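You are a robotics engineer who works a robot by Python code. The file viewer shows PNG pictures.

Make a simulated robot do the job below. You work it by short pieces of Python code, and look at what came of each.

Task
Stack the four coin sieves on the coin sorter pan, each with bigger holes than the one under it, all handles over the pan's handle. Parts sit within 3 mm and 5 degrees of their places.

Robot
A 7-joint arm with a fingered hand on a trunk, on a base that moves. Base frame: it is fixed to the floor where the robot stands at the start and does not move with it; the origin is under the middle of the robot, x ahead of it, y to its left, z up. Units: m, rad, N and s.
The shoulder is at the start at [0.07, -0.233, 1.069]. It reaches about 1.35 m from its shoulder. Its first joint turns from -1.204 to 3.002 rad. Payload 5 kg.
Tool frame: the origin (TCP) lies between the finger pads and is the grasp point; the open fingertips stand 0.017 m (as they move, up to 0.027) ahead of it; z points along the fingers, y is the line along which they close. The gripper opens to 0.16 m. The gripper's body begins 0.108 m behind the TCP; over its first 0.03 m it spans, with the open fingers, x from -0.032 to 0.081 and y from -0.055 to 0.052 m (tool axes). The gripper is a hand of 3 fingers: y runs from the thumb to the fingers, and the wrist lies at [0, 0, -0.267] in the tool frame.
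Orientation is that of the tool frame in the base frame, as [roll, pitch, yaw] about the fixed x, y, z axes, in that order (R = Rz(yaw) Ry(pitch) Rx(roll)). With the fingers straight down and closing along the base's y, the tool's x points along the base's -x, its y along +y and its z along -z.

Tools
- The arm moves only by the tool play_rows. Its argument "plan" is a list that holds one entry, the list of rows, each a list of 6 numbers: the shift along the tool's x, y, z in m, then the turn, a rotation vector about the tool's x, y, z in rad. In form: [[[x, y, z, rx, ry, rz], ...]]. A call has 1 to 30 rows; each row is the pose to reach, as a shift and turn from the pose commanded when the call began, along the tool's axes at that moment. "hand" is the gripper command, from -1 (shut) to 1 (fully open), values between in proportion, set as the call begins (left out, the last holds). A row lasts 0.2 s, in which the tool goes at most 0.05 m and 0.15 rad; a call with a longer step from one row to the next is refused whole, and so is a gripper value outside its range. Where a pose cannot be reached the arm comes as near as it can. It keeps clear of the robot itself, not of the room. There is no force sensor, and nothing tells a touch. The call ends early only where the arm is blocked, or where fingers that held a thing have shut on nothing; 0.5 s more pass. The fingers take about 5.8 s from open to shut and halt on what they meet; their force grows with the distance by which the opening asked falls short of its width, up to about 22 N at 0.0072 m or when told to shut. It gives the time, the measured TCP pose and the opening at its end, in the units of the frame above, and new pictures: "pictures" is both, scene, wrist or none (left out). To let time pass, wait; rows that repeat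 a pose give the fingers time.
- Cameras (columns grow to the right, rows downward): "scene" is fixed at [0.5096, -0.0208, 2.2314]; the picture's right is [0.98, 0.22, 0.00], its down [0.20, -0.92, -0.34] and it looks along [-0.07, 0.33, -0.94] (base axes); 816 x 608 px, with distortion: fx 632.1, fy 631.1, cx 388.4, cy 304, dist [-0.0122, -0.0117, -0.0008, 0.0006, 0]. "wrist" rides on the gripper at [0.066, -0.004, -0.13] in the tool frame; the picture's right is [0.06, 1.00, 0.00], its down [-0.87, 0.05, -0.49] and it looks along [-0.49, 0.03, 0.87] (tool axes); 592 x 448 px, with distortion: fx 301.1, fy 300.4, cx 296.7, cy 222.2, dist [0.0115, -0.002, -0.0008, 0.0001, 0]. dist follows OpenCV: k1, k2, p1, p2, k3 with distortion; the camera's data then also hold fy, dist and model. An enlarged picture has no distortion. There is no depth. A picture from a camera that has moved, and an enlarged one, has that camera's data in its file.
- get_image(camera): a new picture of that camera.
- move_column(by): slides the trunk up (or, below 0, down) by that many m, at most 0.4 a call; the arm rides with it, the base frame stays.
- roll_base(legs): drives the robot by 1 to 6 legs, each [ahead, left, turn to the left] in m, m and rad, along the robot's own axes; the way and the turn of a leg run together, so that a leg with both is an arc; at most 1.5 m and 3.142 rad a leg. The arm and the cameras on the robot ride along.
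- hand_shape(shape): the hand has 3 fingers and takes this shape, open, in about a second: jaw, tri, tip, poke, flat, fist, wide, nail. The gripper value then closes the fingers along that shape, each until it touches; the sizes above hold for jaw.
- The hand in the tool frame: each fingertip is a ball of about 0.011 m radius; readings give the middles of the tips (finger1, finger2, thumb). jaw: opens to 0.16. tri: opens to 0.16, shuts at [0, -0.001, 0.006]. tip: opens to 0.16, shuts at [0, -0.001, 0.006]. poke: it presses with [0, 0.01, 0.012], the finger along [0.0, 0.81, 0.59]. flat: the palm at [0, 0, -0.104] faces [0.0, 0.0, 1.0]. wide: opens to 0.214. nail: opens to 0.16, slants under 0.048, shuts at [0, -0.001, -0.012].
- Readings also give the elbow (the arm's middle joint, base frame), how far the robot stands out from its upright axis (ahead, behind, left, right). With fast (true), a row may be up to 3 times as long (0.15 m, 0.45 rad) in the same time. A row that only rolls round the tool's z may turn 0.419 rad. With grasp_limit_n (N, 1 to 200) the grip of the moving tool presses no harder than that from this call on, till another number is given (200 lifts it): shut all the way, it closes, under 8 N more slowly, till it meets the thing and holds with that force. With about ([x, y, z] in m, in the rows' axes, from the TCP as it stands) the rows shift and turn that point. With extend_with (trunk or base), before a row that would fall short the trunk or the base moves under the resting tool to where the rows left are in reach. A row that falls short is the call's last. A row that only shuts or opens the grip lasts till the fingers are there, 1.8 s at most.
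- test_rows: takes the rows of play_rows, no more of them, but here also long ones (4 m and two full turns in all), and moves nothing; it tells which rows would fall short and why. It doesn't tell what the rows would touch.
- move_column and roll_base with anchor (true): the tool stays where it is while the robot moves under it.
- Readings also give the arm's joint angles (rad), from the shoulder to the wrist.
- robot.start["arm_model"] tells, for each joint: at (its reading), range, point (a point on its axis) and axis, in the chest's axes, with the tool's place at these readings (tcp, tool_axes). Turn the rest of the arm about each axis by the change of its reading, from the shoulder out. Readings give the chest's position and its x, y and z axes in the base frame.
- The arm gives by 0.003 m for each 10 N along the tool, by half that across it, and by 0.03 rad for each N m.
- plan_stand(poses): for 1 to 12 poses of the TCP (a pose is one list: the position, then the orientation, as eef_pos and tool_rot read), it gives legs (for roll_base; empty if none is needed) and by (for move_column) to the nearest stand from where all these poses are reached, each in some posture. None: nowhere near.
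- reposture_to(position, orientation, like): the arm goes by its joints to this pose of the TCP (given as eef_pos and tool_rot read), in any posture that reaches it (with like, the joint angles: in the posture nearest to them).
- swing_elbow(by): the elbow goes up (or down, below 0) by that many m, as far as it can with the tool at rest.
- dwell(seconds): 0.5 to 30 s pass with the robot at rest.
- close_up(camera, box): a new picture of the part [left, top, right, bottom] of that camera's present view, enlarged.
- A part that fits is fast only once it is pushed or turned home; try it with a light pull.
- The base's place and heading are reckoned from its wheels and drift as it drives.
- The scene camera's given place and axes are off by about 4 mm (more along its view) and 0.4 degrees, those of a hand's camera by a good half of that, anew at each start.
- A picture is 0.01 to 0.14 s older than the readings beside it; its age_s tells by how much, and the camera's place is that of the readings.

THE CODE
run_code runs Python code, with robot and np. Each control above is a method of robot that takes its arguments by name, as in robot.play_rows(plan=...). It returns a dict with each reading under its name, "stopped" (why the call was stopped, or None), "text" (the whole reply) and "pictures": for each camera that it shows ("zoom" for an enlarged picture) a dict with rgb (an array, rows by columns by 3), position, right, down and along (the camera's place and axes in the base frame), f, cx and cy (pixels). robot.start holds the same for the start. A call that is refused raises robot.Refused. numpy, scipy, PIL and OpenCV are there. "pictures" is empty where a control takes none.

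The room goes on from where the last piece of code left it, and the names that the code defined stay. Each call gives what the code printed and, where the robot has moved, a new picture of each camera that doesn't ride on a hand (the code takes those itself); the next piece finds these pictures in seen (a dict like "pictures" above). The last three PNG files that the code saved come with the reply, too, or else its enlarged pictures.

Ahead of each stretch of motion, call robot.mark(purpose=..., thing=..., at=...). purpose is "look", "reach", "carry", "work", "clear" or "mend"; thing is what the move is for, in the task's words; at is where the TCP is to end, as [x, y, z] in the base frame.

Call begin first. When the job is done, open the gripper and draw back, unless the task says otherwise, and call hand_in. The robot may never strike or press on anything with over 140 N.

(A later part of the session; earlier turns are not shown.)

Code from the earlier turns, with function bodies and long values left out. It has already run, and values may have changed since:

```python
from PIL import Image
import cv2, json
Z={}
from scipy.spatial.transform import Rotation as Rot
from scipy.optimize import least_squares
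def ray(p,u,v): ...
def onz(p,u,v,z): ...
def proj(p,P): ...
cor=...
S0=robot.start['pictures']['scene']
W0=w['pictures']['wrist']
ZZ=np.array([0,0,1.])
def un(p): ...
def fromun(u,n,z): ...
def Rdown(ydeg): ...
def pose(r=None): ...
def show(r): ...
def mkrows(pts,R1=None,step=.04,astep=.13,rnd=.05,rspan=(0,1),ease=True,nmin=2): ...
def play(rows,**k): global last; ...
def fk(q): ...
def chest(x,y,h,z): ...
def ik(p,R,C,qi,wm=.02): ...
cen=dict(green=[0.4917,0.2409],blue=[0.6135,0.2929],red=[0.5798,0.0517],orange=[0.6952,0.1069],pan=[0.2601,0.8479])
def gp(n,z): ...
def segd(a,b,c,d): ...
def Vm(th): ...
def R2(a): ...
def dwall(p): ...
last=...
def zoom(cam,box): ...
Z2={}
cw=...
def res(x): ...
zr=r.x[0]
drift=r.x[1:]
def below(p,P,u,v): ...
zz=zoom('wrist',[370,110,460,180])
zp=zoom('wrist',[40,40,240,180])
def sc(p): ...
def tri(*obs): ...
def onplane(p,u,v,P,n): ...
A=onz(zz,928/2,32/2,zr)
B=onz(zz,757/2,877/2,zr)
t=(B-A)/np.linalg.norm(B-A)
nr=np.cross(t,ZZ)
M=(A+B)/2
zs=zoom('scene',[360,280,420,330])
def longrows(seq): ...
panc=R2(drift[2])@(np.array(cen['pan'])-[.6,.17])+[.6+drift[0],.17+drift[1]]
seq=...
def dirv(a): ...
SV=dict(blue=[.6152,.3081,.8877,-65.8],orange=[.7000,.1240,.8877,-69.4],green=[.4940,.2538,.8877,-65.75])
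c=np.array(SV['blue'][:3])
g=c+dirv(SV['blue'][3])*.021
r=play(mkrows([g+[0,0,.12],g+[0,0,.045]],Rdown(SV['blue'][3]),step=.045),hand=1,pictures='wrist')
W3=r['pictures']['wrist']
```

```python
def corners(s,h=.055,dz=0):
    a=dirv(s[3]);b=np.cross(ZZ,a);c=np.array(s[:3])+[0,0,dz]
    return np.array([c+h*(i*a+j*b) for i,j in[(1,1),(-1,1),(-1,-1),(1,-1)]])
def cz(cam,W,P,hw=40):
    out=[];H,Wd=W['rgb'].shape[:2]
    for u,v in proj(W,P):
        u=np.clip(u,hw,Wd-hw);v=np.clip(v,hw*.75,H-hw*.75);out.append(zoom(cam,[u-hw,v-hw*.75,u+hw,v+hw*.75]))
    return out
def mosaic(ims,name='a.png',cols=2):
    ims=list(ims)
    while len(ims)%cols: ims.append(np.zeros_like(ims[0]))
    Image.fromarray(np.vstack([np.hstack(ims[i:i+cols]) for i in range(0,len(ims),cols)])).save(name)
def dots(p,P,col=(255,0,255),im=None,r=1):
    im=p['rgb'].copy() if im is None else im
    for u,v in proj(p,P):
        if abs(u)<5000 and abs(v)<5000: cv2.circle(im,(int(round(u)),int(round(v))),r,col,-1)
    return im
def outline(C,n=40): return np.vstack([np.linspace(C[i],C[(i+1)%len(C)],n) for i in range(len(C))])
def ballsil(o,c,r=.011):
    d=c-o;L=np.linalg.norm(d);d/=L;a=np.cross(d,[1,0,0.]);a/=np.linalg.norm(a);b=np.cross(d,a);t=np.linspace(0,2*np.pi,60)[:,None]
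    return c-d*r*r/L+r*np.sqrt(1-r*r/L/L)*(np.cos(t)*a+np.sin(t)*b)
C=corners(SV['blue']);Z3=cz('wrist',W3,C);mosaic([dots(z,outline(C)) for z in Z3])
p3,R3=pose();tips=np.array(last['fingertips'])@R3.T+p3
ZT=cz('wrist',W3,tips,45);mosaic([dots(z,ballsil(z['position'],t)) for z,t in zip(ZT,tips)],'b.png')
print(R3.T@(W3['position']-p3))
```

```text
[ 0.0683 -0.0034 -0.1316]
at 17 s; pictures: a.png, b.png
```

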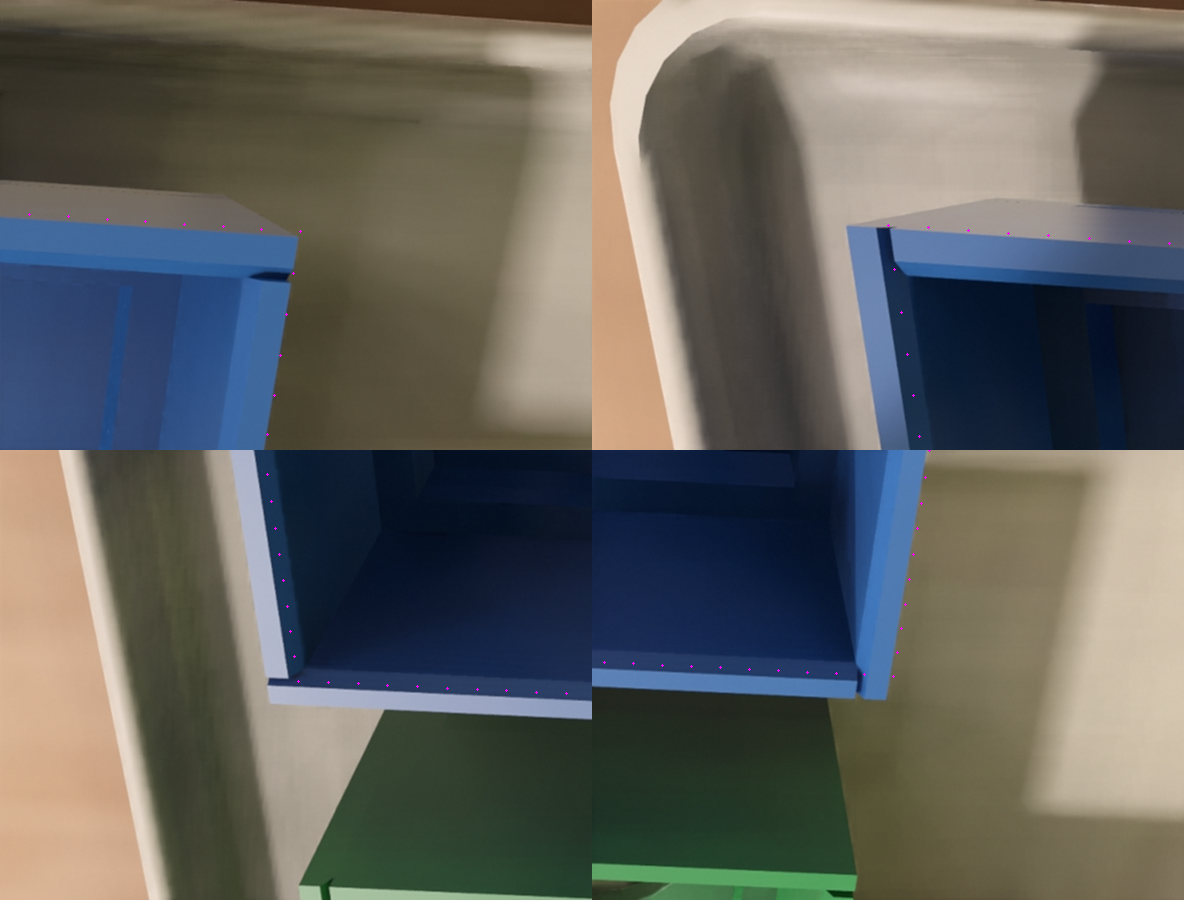

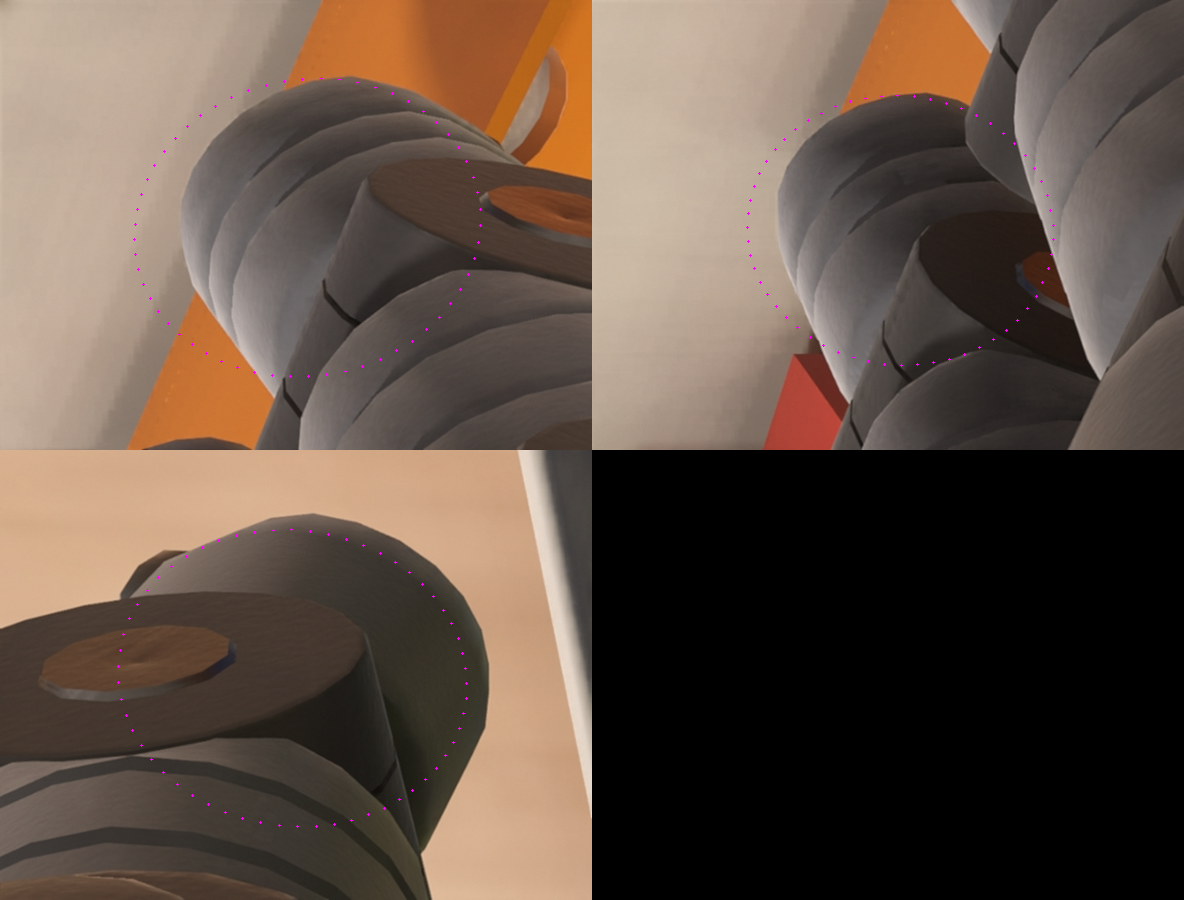

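```python
def mo(Zs,pts):
    return [(i,Zs[i],q[0]-592*(i%2),q[1]-450*(i//2)) for i,q in enumerate(pts) if q is not None]
def fit(obs,s0,h=.055,tilt=False):
    def C(x):
        P=corners(x[:4],h)
        if tilt: P=(P-x[:3])@Rot.from_rotvec([x[4],x[5],0]).as_matrix().T+x[:3]
        return P
    r=least_squares(lambda x:np.concatenate([proj(p,C(x)[i])[0]-[u,v] for i,p,u,v in obs]),list(s0[:4])+([0,0] if tilt else []),x_scale=[1,1,1,1000]+([10,10] if tilt else []))
    print('fit',r.x,'res px',r.fun.round(1));return r.x
ob=mo(Z3,[(298,237),(847,226),(270,702),(886,700)])
sb=fit(ob,SV['blue']);fit(ob,SV['blue'],tilt=True)
for (i,p,u,v),j in zip(ob,[1,0,3,2]): print(tri((p,u,v),(Z2['blue'],*cw['blue'][j])))
sil=[(0,[(181,215),(195,160),(240,112),(290,87),(350,76),(188,265)]),(1,[(778,205),(790,162),(830,120),(880,98),(925,93),(783,250)]),(2,[(312,514),(400,541),(462,593),(489,670),(485,725),(268,518)])]
def f(x):
    o=[]
    for i,pts in sil:
        for u,v in pts:
            d=ray(ZT[i],u-592*(i%2),v-450*(i//2));d/=np.linalg.norm(d)
            t=p3+R3@(np.array([[.015,.0905,.006],[-.015,.0905,.006],[0,-.092,.005]][i])+x[:3])-ZT[i]['position']
            o.append(np.linalg.norm(t-d*(t@d))-(x[3] if i<2 else x[4]))
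    return o
r=least_squares(f,[0,0,0,.011,.011]);print(r.x,np.std(r.fun))
print('sieve in tool',R3.T@(sb[:3]-p3))
print('tray',tri((W3,252/2,92/2),(Z2['blue'],41,8),(sc(Z['blue']),1340-816,14)), R3.T@(onz(W3,286/2,330/2,.86)-p3))
```

```text
fit [  0.6148   0.3092   0.8919 -65.8931] res px [-1.2 -0.5  1.2 -1.   0.1  1.4 -0.1  0.6]
fit [  0.6148   0.3092   0.8919 -65.8957   0.0009  -0.0038] res px [-0.2  0.3 -0.1 -0.6  0.8  0.4 -0.3  0.1]
(array([0.6875, 0.2812, 0.8905]), np.float64(0.0002076911763439882))
(array([0.6428, 0.3808, 0.8941]), np.float64(0.0003924700031561655))
(array([0.5431, 0.3362, 0.8931]), np.float64(0.0006886441146333318))
(array([0.5872, 0.2369, 0.8921]), np.float64(0.00024074716981536728))
[ 0.0014  0.0011 -0.0005  0.0102  0.0119] 0.00012934797206111273
sieve in tool [-0.0014 -0.0207  0.0413]
tray (array([0.6429, 0.409 , 0.8621]), np.float64(0.0022875272908812134)) [-0.0077 -0.1066  0.0731]
at 17 s; pictures: none, as the robot has not moved
```

```python
CAMT=np.array([.0669,-.0045,-.1311])
def corr(W):
    p,R=pose();return p+R@CAMT-W['position']
SV['blue']=[*(sb[:3]+corr(W3)),sb[3]]
g=np.array(SV['blue'][:3])+dirv(sb[3])*.020+[0,0,-.008];print(g)
robot.mark(purpose='reach',thing='the 16 mm coin sieve',at=[float(a) for a in g])
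r=play(mkrows([g+[0,0,.03],g],Rdown(sb[3]),step=.018,rnd=.01),pictures='wrist')
W4=r['pictures']['wrist'];Image.fromarray(W4['rgb']).resize((1184,896),Image.LANCZOS).save('a.png')
C=corners(sb);Z4=cz('wrist',W4,C);mosaic([dots(z,outline(C)) for z in Z4],'b.png')
```

```text
[0.6212 0.2914 0.8834]
{'stopped': None, 'time': 18.2, 'eef_pos': [0.622, 0.2914, 0.8849], 'tool_rot': [3.14, -0.005, 0.42], 'width': 0.1604, 'shape': 'jaw', 'fingertips': [[0.0152, 0.0898, 0.0062], [-0.0153, 0.0906, 0.006], [0.0009, -0.0921, 0.005]], 'joint angles': [1.792, 0.949, -2.168, 1.435, -1.173, 0.171, -2.52], 'elbow': [0.3448, 0.0009, 1.403], "joints allow a turn about the tool's z of": [5.585, -0.524], 'trunk travel left (down, up)': [-0.737, 0.203], 'robot x, y, heading': [-0.3677, 0.3478, 0.557], 'stands out': [0.9, 0.28, 0.28, 0.773], 'chest position': [-0.3572, 0.344, 1.3469]}
tcp un [0.6867 0.0132 0.8849] elbow un [ 0.3154 -0.1394  1.403 ]
at 18 s; pictures: scene, a.png, b.png
```

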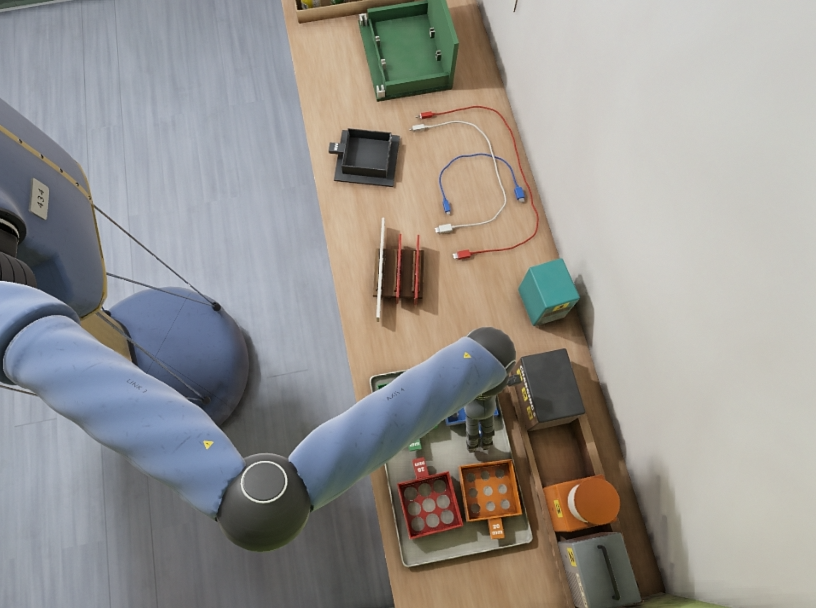

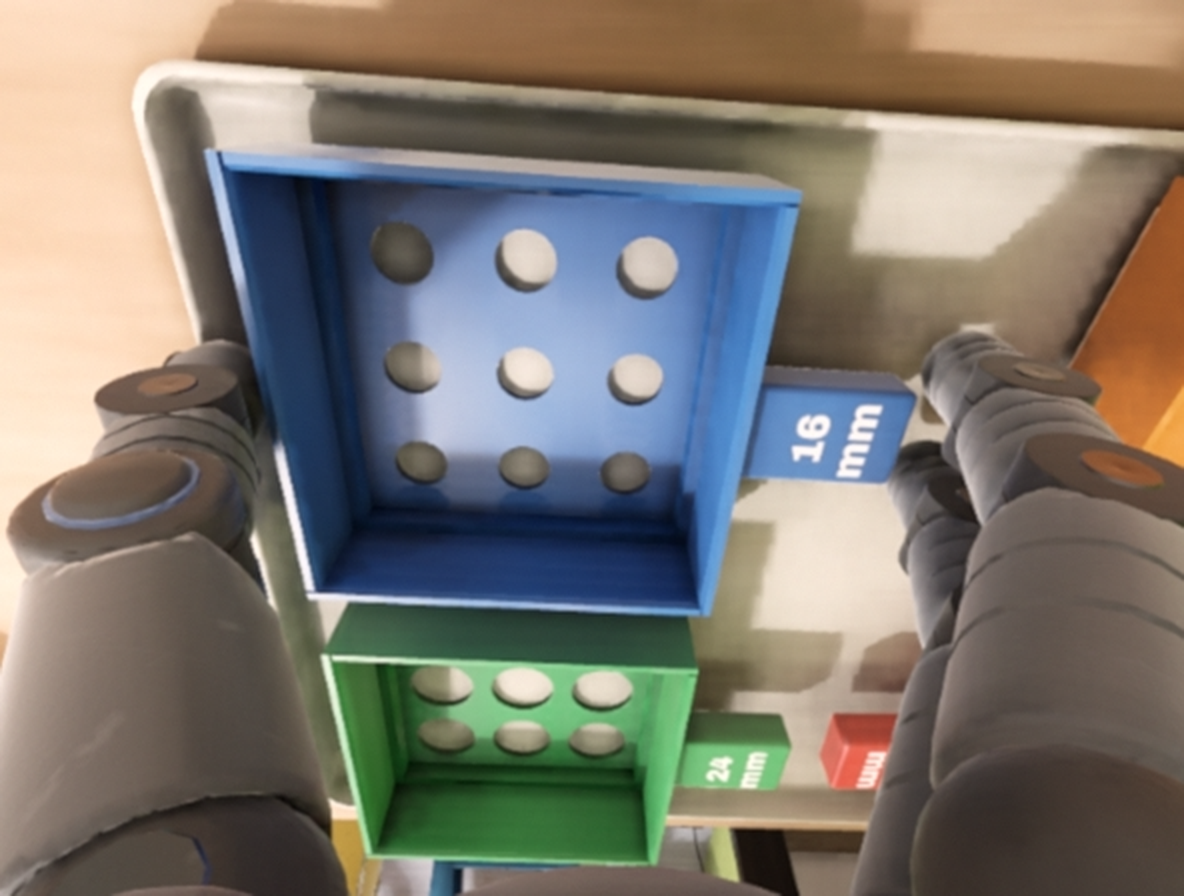

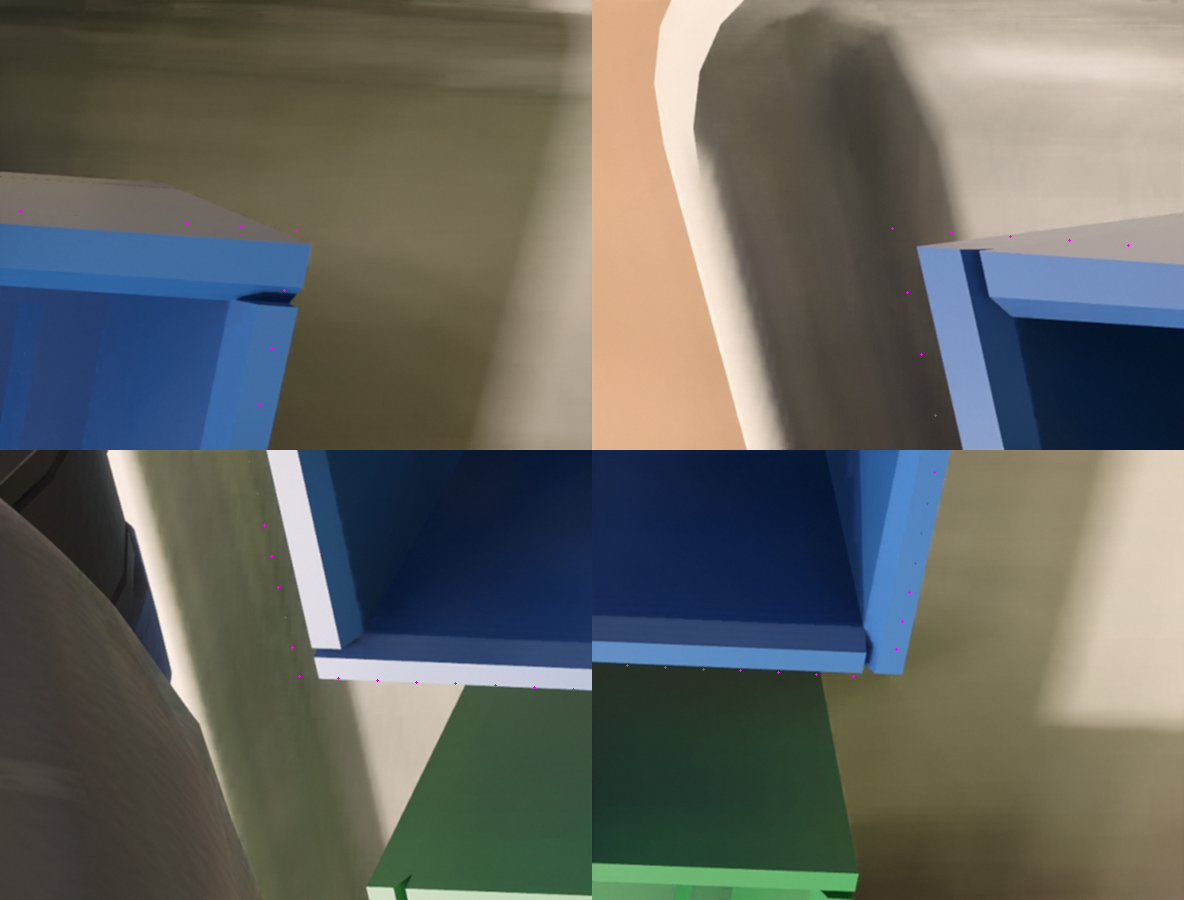

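```python
p4,R4=pose()
for W,p,R in[(W0,*pose(robot.start)),(W3,p3,R3),(W4,p4,R4)]:
    print(R.T@(W['position']-p),R.T@W['right'],R.T@W['along'])
CAX={k:R3.T@W3[k] for k in('right','down','along')}
FL=np.diag([1,-1,-1.])
# "hand frame": tool frame flipped so that z is up: (x, -y, -z)
def hf(p):
    q=dict(p);q['position']=FL@CAMT
    for k in CAX:q[k]=FL@CAX[k]
    return q
s=fit(mo([hf(z) for z in Z4],[(311,244),(917,246),(319,678),(902,674)]),[0,.02,.008,-90],tilt=True)
```

```text
[ 0.0639 -0.0042 -0.1309] [ 0.0636  0.998  -0.0027] [-0.4904  0.0337  0.8709]
[ 0.0683 -0.0034 -0.1316] [ 0.0611  0.9981 -0.0013] [-0.4919  0.0311  0.8701]
[ 0.067  -0.0032 -0.1288] [0.0641 0.998  0.0004] [-0.491   0.0312  0.8707]
fit [ -0.0001   0.0194   0.0089 -90.0823   0.0034   0.0003] res px [ 0.  -0.1  0.  -0.   0.2  0.1 -0.3  0.1]
at 18 s; pictures: none, as the robot has not moved
```

```python
r=play([[0,0,0,0,0,0]],hand=-1,grasp_limit_n=12,pictures='wrist')
def big(W,name='a.png'): Image.fromarray(W['rgb']).resize((1184,896),Image.LANCZOS).save(name)
W5=r['pictures']['wrist'];big(W5)
C=corners(s);Z5=[hf(z) for z in cz('wrist',hf(W5),C)];mosaic([dots(z,outline(C)) for z in Z5],'b.png')
```

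```text
{'stopped': None, 'time': 19.4, 'eef_pos': [0.6217, 0.2911, 0.8852], 'tool_rot': [3.14, -0.005, 0.42], 'width': 0.149, 'shape': 'jaw', 'fingertips': [[0.0143, 0.0842, 0.0075], [-0.0154, 0.0845, 0.0074], [0.0002, -0.086, 0.0069]], 'joint angles': [1.792, 0.949, -2.168, 1.435, -1.171, 0.171, -2.52], 'elbow': [0.3428, -0.0032, 1.4028], "joints allow a turn about the tool's z of": [5.585, -0.524], 'trunk travel left (down, up)': [-0.737, 0.203], 'robot x, y, heading': [-0.3677, 0.3478, 0.557], 'stands out': [0.9, 0.28, 0.28, 0.773], 'chest position': [-0.3575, 0.3442, 1.347]}
tcp un [0.6864 0.0131 0.8852] elbow un [ 0.3119 -0.1424  1.4028]
at 19 s; pictures: scene, a.png, b.png
```

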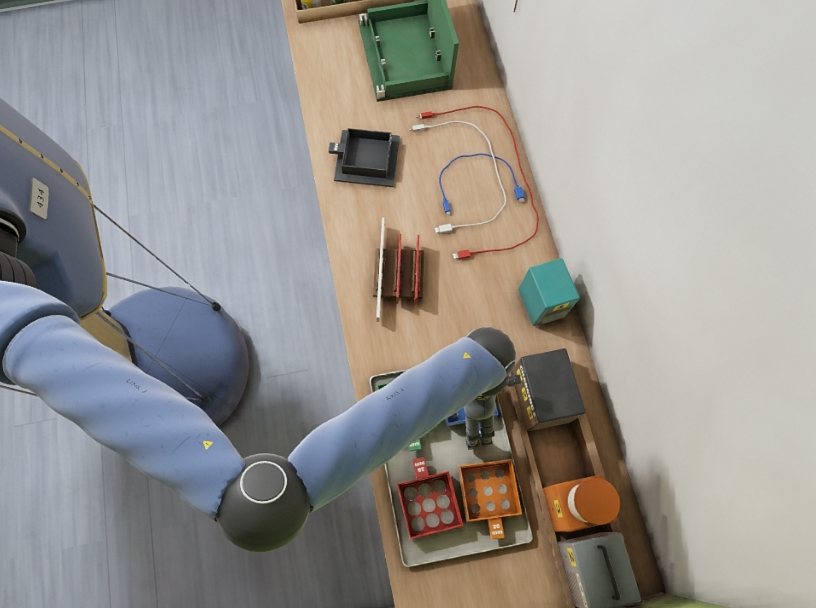

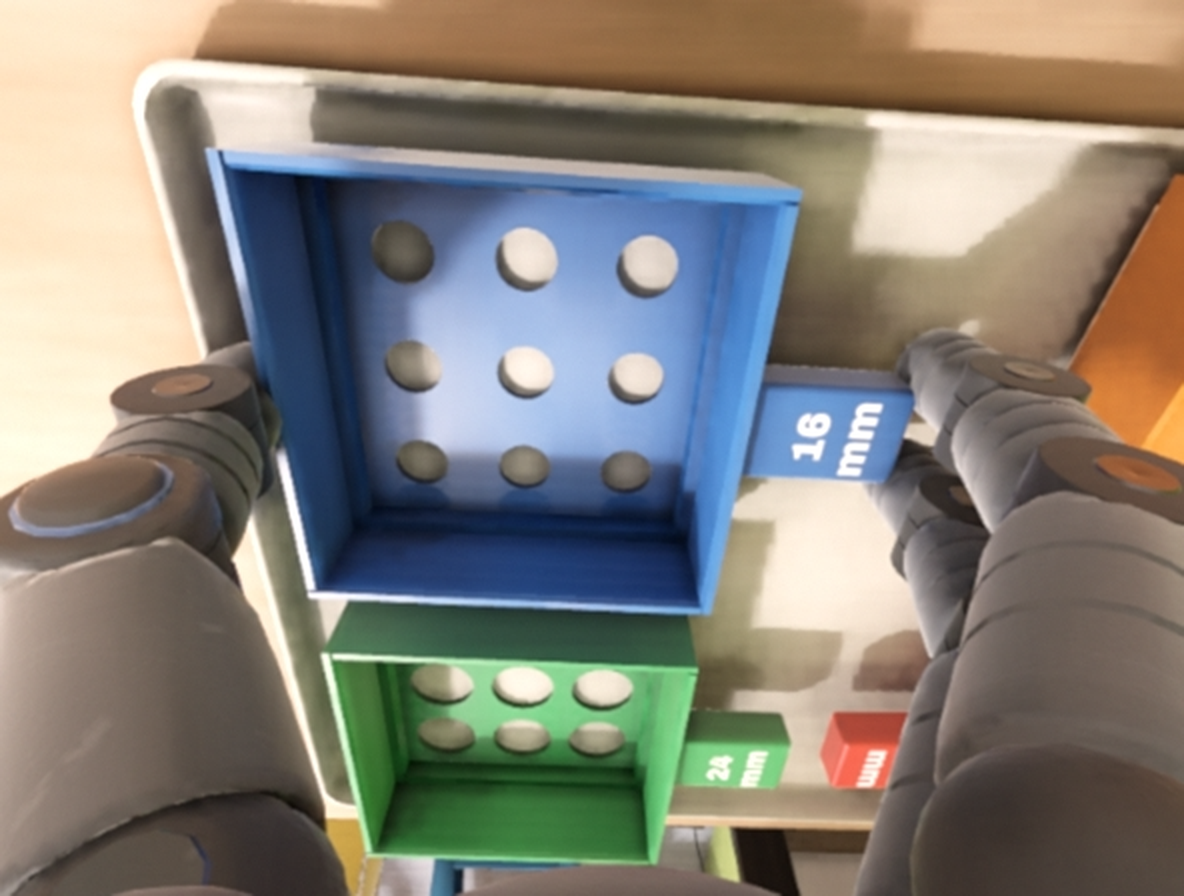

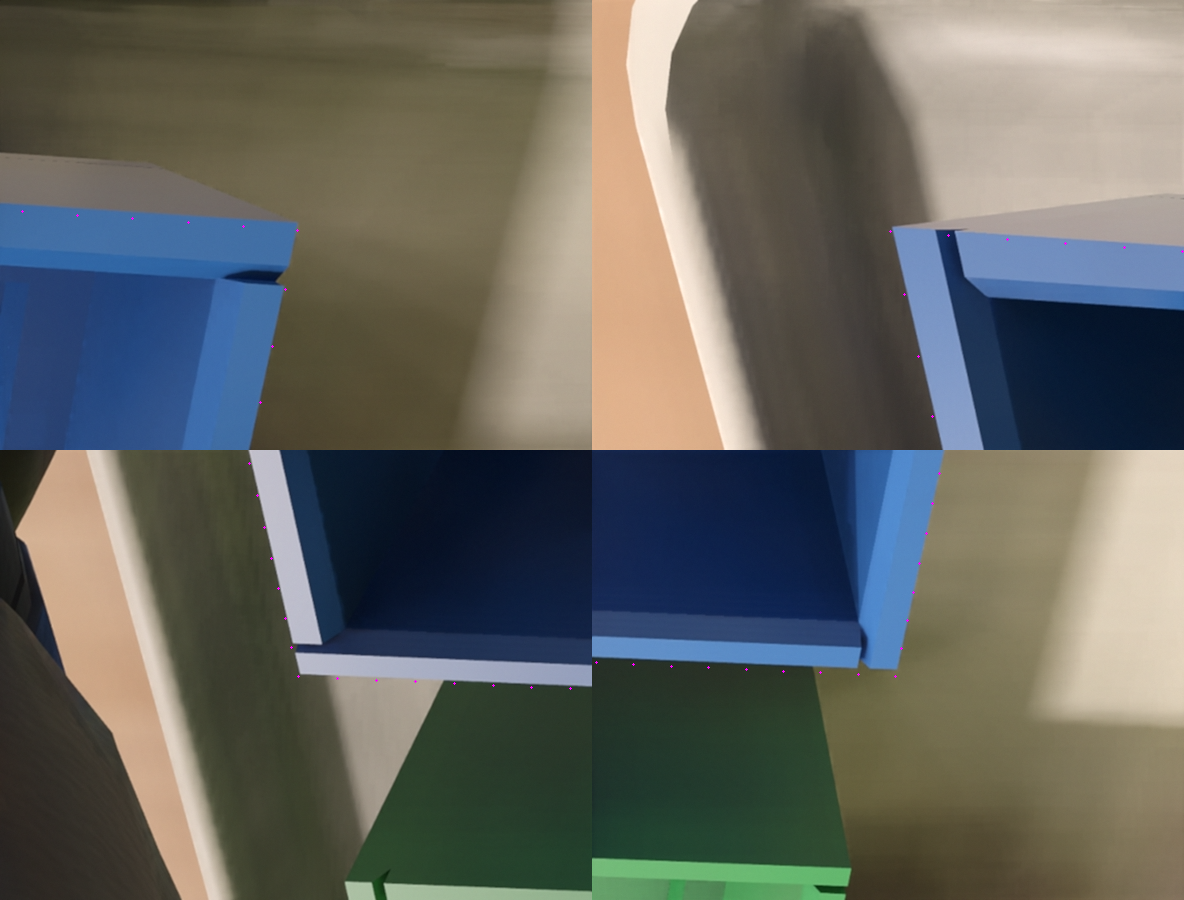

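```python
PAN=[panc[0]-.002,panc[1],.902,185.85+1.35]
gpan=np.array(PAN[:3])+dirv(PAN[3])*.020
robot.mark(purpose='carry',thing='the 16 mm coin sieve',at=[float(gpan[0]),float(gpan[1]),.922])
p,R=pose()
r=play(mkrows([p+[0,0,.05]],step=.025),pictures='wrist')
W5=r['pictures']['wrist'];big(W5)
C=corners(s);Z5=[hf(z) for z in cz('wrist',hf(W5),C)];mosaic([dots(z,outline(C)) for z in Z5],'b.png')
```

```text
{'stopped': None, 'time': 20.5, 'eef_pos': [0.6243, 0.2917, 0.9321], 'tool_rot': [3.14, -0.005, 0.42], 'width': 0.1483, 'shape': 'jaw', 'fingertips': [[0.014, 0.0836, 0.0067], [-0.0153, 0.0826, 0.0064], [0.0002, -0.086, 0.0069]], 'joint angles': [1.854, 0.96, -2.15, 1.45, -1.243, 0.188, -2.527], 'elbow': [0.3388, -0.0092, 1.4234], "joints allow a turn about the tool's z of": [5.585, -0.524], 'trunk travel left (down, up)': [-0.737, 0.203], 'robot x, y, heading': [-0.3677, 0.3478, 0.557], 'stands out': [0.902, 0.28, 0.28, 0.776], 'chest position': [-0.3573, 0.3443, 1.3469]}
tcp un [0.689  0.0126 0.9321] elbow un [ 0.3058 -0.1462  1.4234]
at 20 s; pictures: scene, a.png, b.png
```

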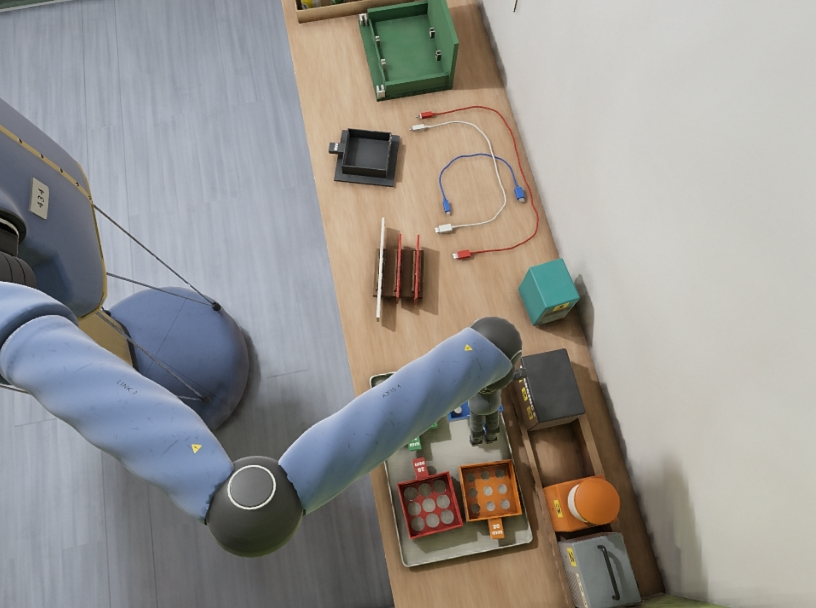

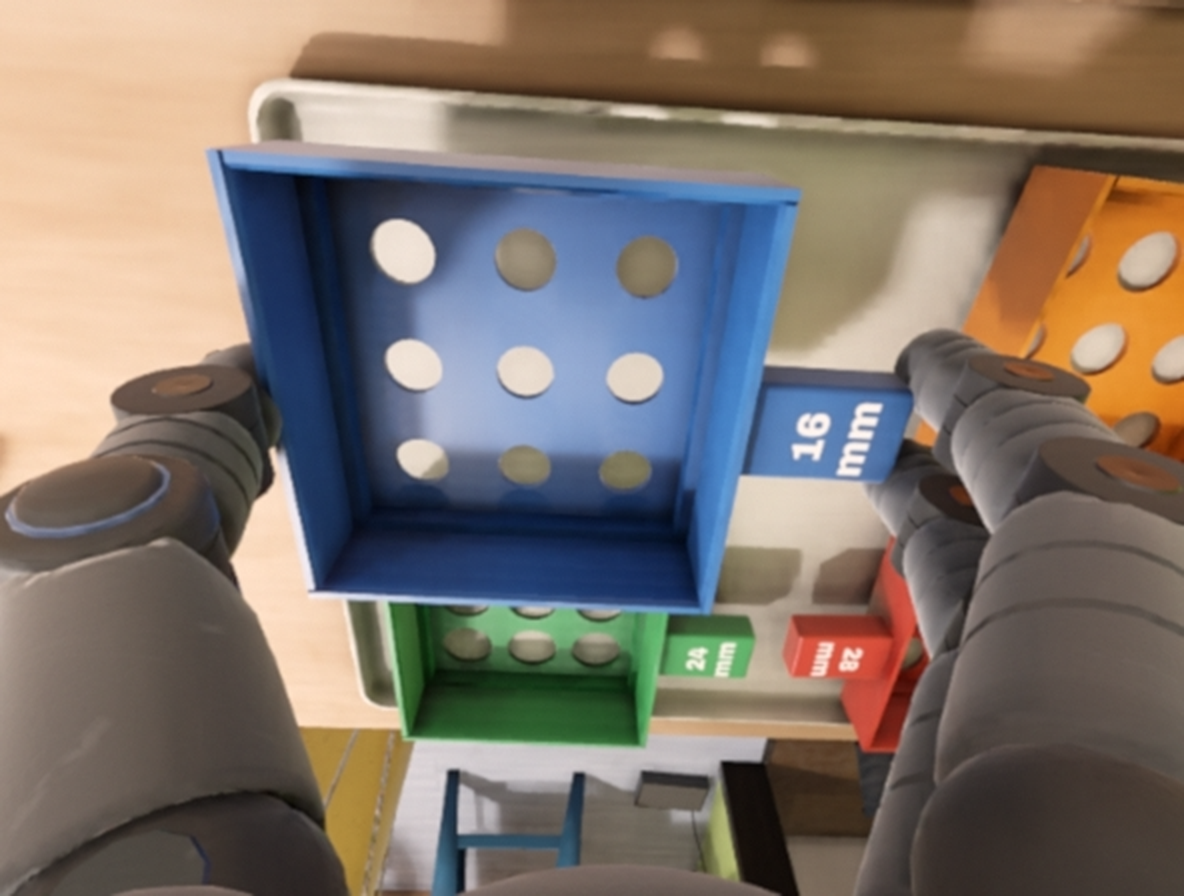

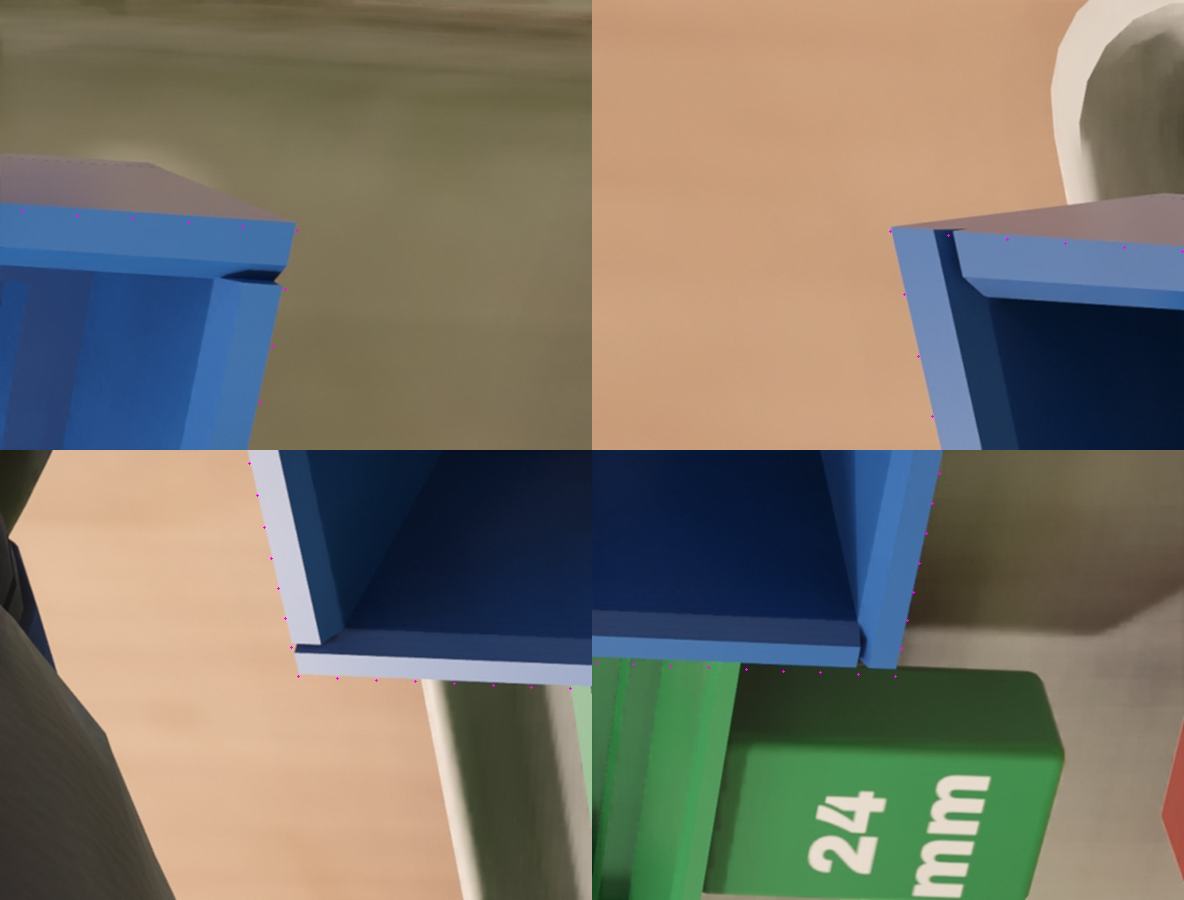

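```python
p,R=pose();Rp=Rdown(PAN[3]);h=gpan-Rp[:,0]*.004
rows=mkrows([[p[0]-.02,p[1]+.03,1.0],[h[0]+.02,h[1]-.03,1.0],[h[0],h[1],.963]],Rp,step=.045,rnd=[.08,.08],rspan=(.06,.96));print(len(rows))
r=play(rows,pictures='wrist')
W6=r['pictures']['wrist'];big(W6)
zs=zoom('scene',[315,95,425,200]);Image.fromarray(zs['rgb']).save('b.png')
```

```text
18
{'stopped': None, 'time': 24.6, 'eef_pos': [0.2245, 0.8554, 0.9641], 'tool_rot': [3.137, 0.002, -1.439], 'width': 0.1483, 'shape': 'jaw', 'fingertips': [[0.014, 0.0836, 0.0067], [-0.0153, 0.0826, 0.0064], [0.0002, -0.086, 0.0069]], 'joint angles': [1.82, 0.108, -1.983, 1.557, -1.187, 0.251, 0.305], 'elbow': [0.2965, 0.4551, 1.4716], "joints allow a turn about the tool's z of": [2.793, -3.665], 'trunk travel left (down, up)': [-0.737, 0.203], 'robot x, y, heading': [-0.3677, 0.3478, 0.557], 'stands out': [0.868, 0.28, 0.28, 0.346], 'chest position': [-0.3598, 0.3492, 1.3475]}
tcp un [0.553  0.6901 0.9641] elbow un [0.456  0.2952 1.4716]
at 25 s; pictures: scene, a.png, b.png
```

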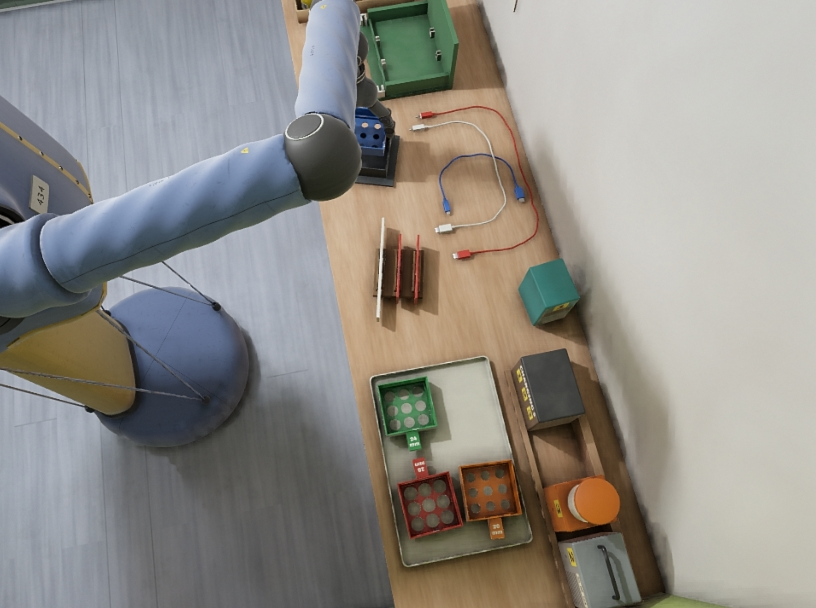

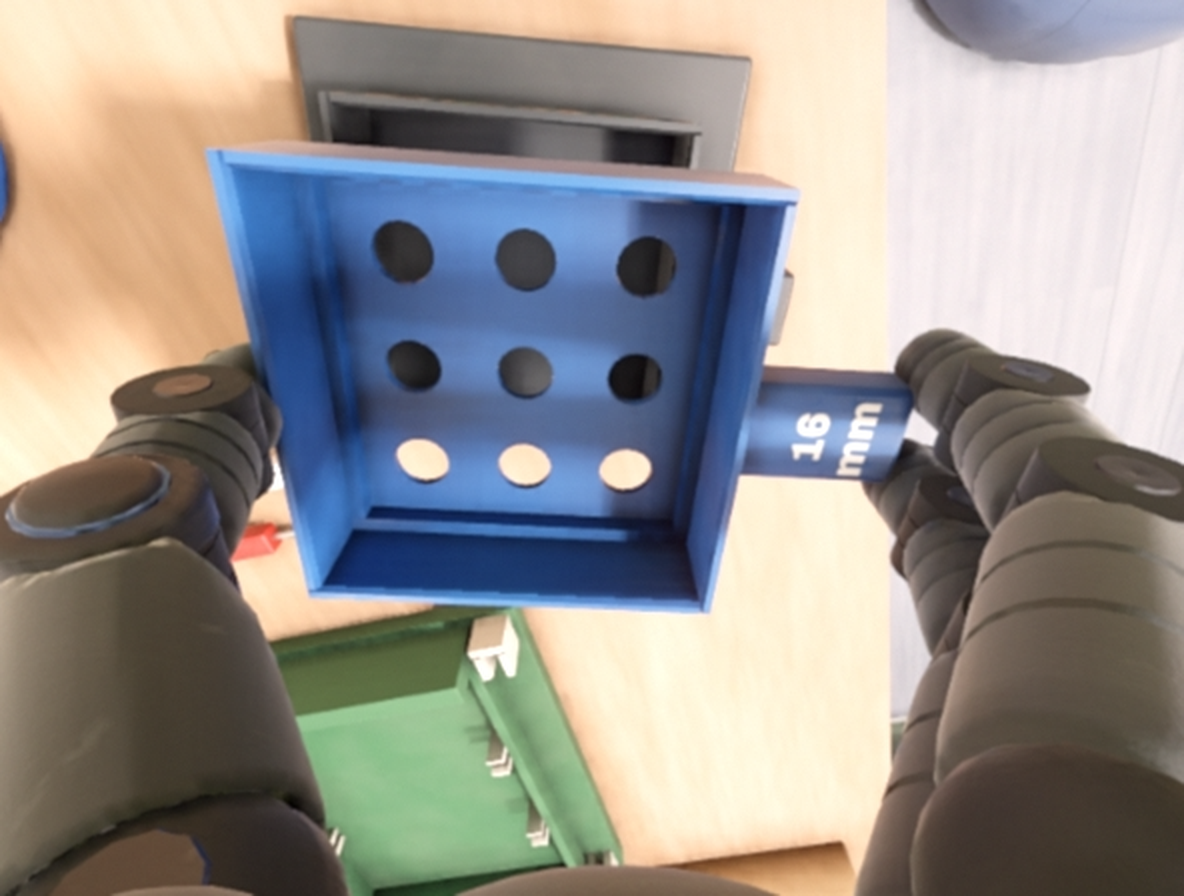

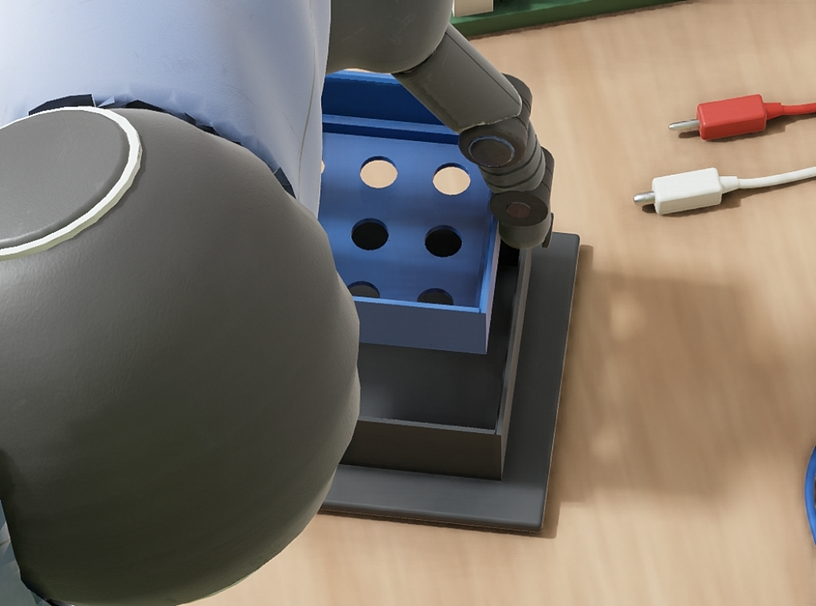

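```python
def zat(pts,hw=40,cam='wrist'): return [zoom(cam,[u-hw,v-hw*.75,u+hw,v+hw*.75]) for u,v in pts]
Z6=[hf(z) for z in zat([(351,64),(160,46),(375,32),(148,31)])];mosaic([z['rgb'] for z in Z6])
C=corners(s);Z5=[hf(z) for z in cz('wrist',hf(W6),C)];mosaic([dots(z,outline(C)) for z in Z5],'b.png')
```

```text
at 25 s; pictures: a.png, b.png
```

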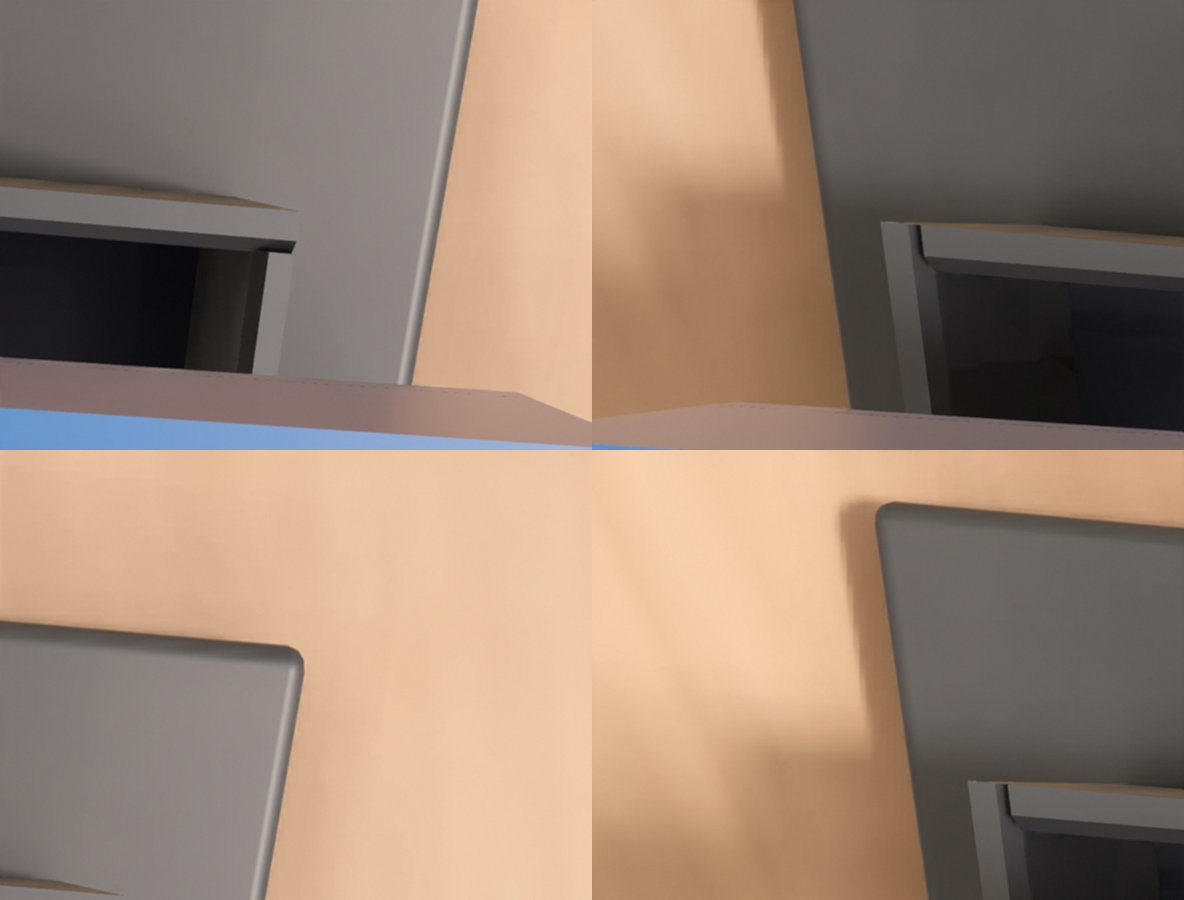

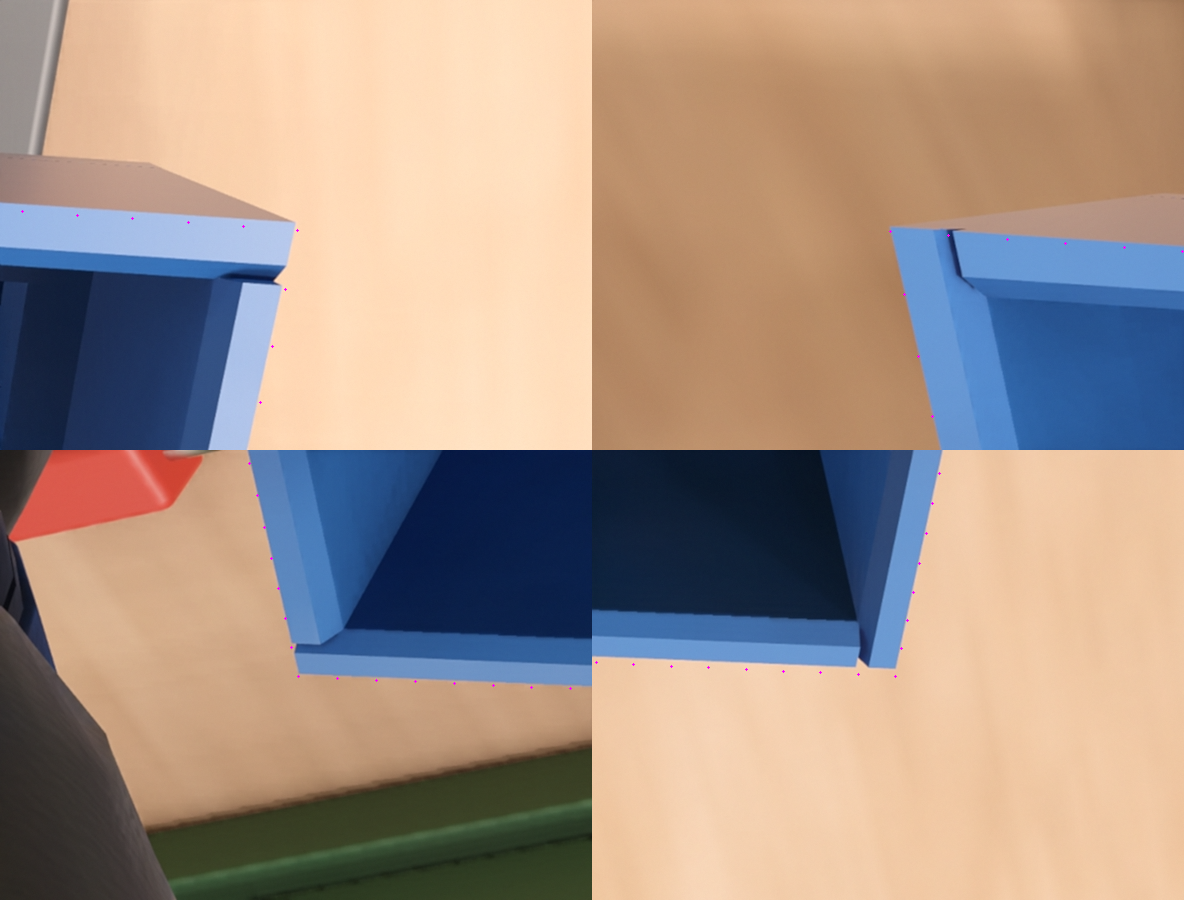

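```python
sh=fit(mo(Z5,[(295,222),(891,227),(298,673),(895,668)]),s,tilt=True)
sh2=fit(mo(Z5,[(295,222),(891,227)]),s)
ph=fit(mo(Z6,[(300,211),(880,221)]),[0,.02,-.06,-90])
print('wall',below(Z5[0],corners(sh2)[0],149,162),below(Z6[1],corners(sh2)[1],733-592,402),'pan wall',below(Z6[0],corners(ph)[0],238,197))
print(ph-sh2)
p6,R6=pose();print('pan world',p6+R6@FL@ph[:3])
# height of the sieve's floor from the hole pitch seen at two distances
hq=[(403,251),(526,259),(646,266),(414,365),(525,371),(635,377),(422,459),(524,465),(625,469)]
for zf in(-.034,-.036,-.038,-.04):
    P=np.array([onz(hf(W6),u/2-.25,v/2-.25,sh[2]+zf) for u,v in hq]);print(zf,P.mean(0)-sh[:3],np.linalg.norm(P[0]-P[2])/2)
```

```text
fit [  0.0001   0.0193   0.0085 -90.0478   0.0039   0.0011] res px [-0.4  0.4 -0.2 -0.7  0.8  0.3  0.1  0.1]
fit [  0.0001   0.0194   0.0085 -89.9999] res px [ 0. -0.  0. -0.]
fit [  0.0091   0.0278  -0.0673 -90.7312] res px [-0.  0.  0.  0.]
wall (np.float64(-0.030319317891649253), array([ 0.2293, -0.552 ])) (np.float64(-0.029378156611265124), array([0.0628, 0.5136])) pan wall (np.float64(-0.036257525474648944), array([-0.3347,  1.6957]))
[ 0.009   0.0085 -0.0758 -0.7313]
pan world [0.253  0.8502 0.8966]
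-0.034 [ 0.0008  0.0002 -0.034 ] 0.03076343960227283
-0.036 [-0.      0.0004 -0.036 ] 0.03115633799576572
-0.038 [-0.0008  0.0006 -0.038 ] 0.0315492363892586
-0.04 [-0.0017  0.0008 -0.04  ] 0.031942134782751486
at 25 s; pictures: none, as the robot has not moved
```

```python
def align(sh,ph,gap):
    d=np.radians(ph[3]-sh[3]);t=np.array(ph[:3])+[0,0,.030+gap]-Rot.from_euler('z',d).apply(sh[:3])
    return np.r_[FL@t,0,0,-d]
def fine(a,fz,fl): return [[float(a[0]*l),float(a[1]*l),float(a[2]*z),float(a[3]*l),float(a[4]*l),float(a[5]*l)] for z,l in zip(fz,fl)]
a=align(sh2,ph,.014);print(a)
r=play(fine(a,[.2,.55,.85,1],[.3,.7,.95,1]),pictures='wrist')
W7=r['pictures']['wrist']
pe=np.r_[sh2[:3]-[0,0,.044],sh2[3]];C=corners(pe)
Z7=[hf(z) for z in cz('wrist',hf(W7),C[:2])];mosaic([dots(z,C[:2]) for z in Z7])
zs=zoom('scene',[325,105,425,190]);Image.fromarray(zs['rgb']).save('b.png')
```

```text
[ 0.0087 -0.0085  0.0318  0.      0.      0.0128]
{'stopped': None, 'time': 25.7, 'eef_pos': [0.2326, 0.8496, 0.932], 'tool_rot': [3.139, 0.002, -1.451], 'width': 0.1483, 'shape': 'jaw', 'fingertips': [[0.014, 0.0836, 0.0067], [-0.0153, 0.0826, 0.0064], [0.0002, -0.086, 0.0069]], 'joint angles': [1.782, 0.117, -2.004, 1.548, -1.168, 0.215, 0.297], 'elbow': [0.301, 0.4522, 1.4482], "joints allow a turn about the tool's z of": [2.793, -3.491], 'trunk travel left (down, up)': [-0.737, 0.203], 'robot x, y, heading': [-0.3677, 0.3478, 0.557], 'stands out': [0.872, 0.28, 0.28, 0.353], 'chest position': [-0.3597, 0.3494, 1.3474]}
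tcp un [0.5581 0.6815 0.932 ] elbow un [0.4589 0.2907 1.4482]
at 26 s; pictures: scene, a.png, b.png
```

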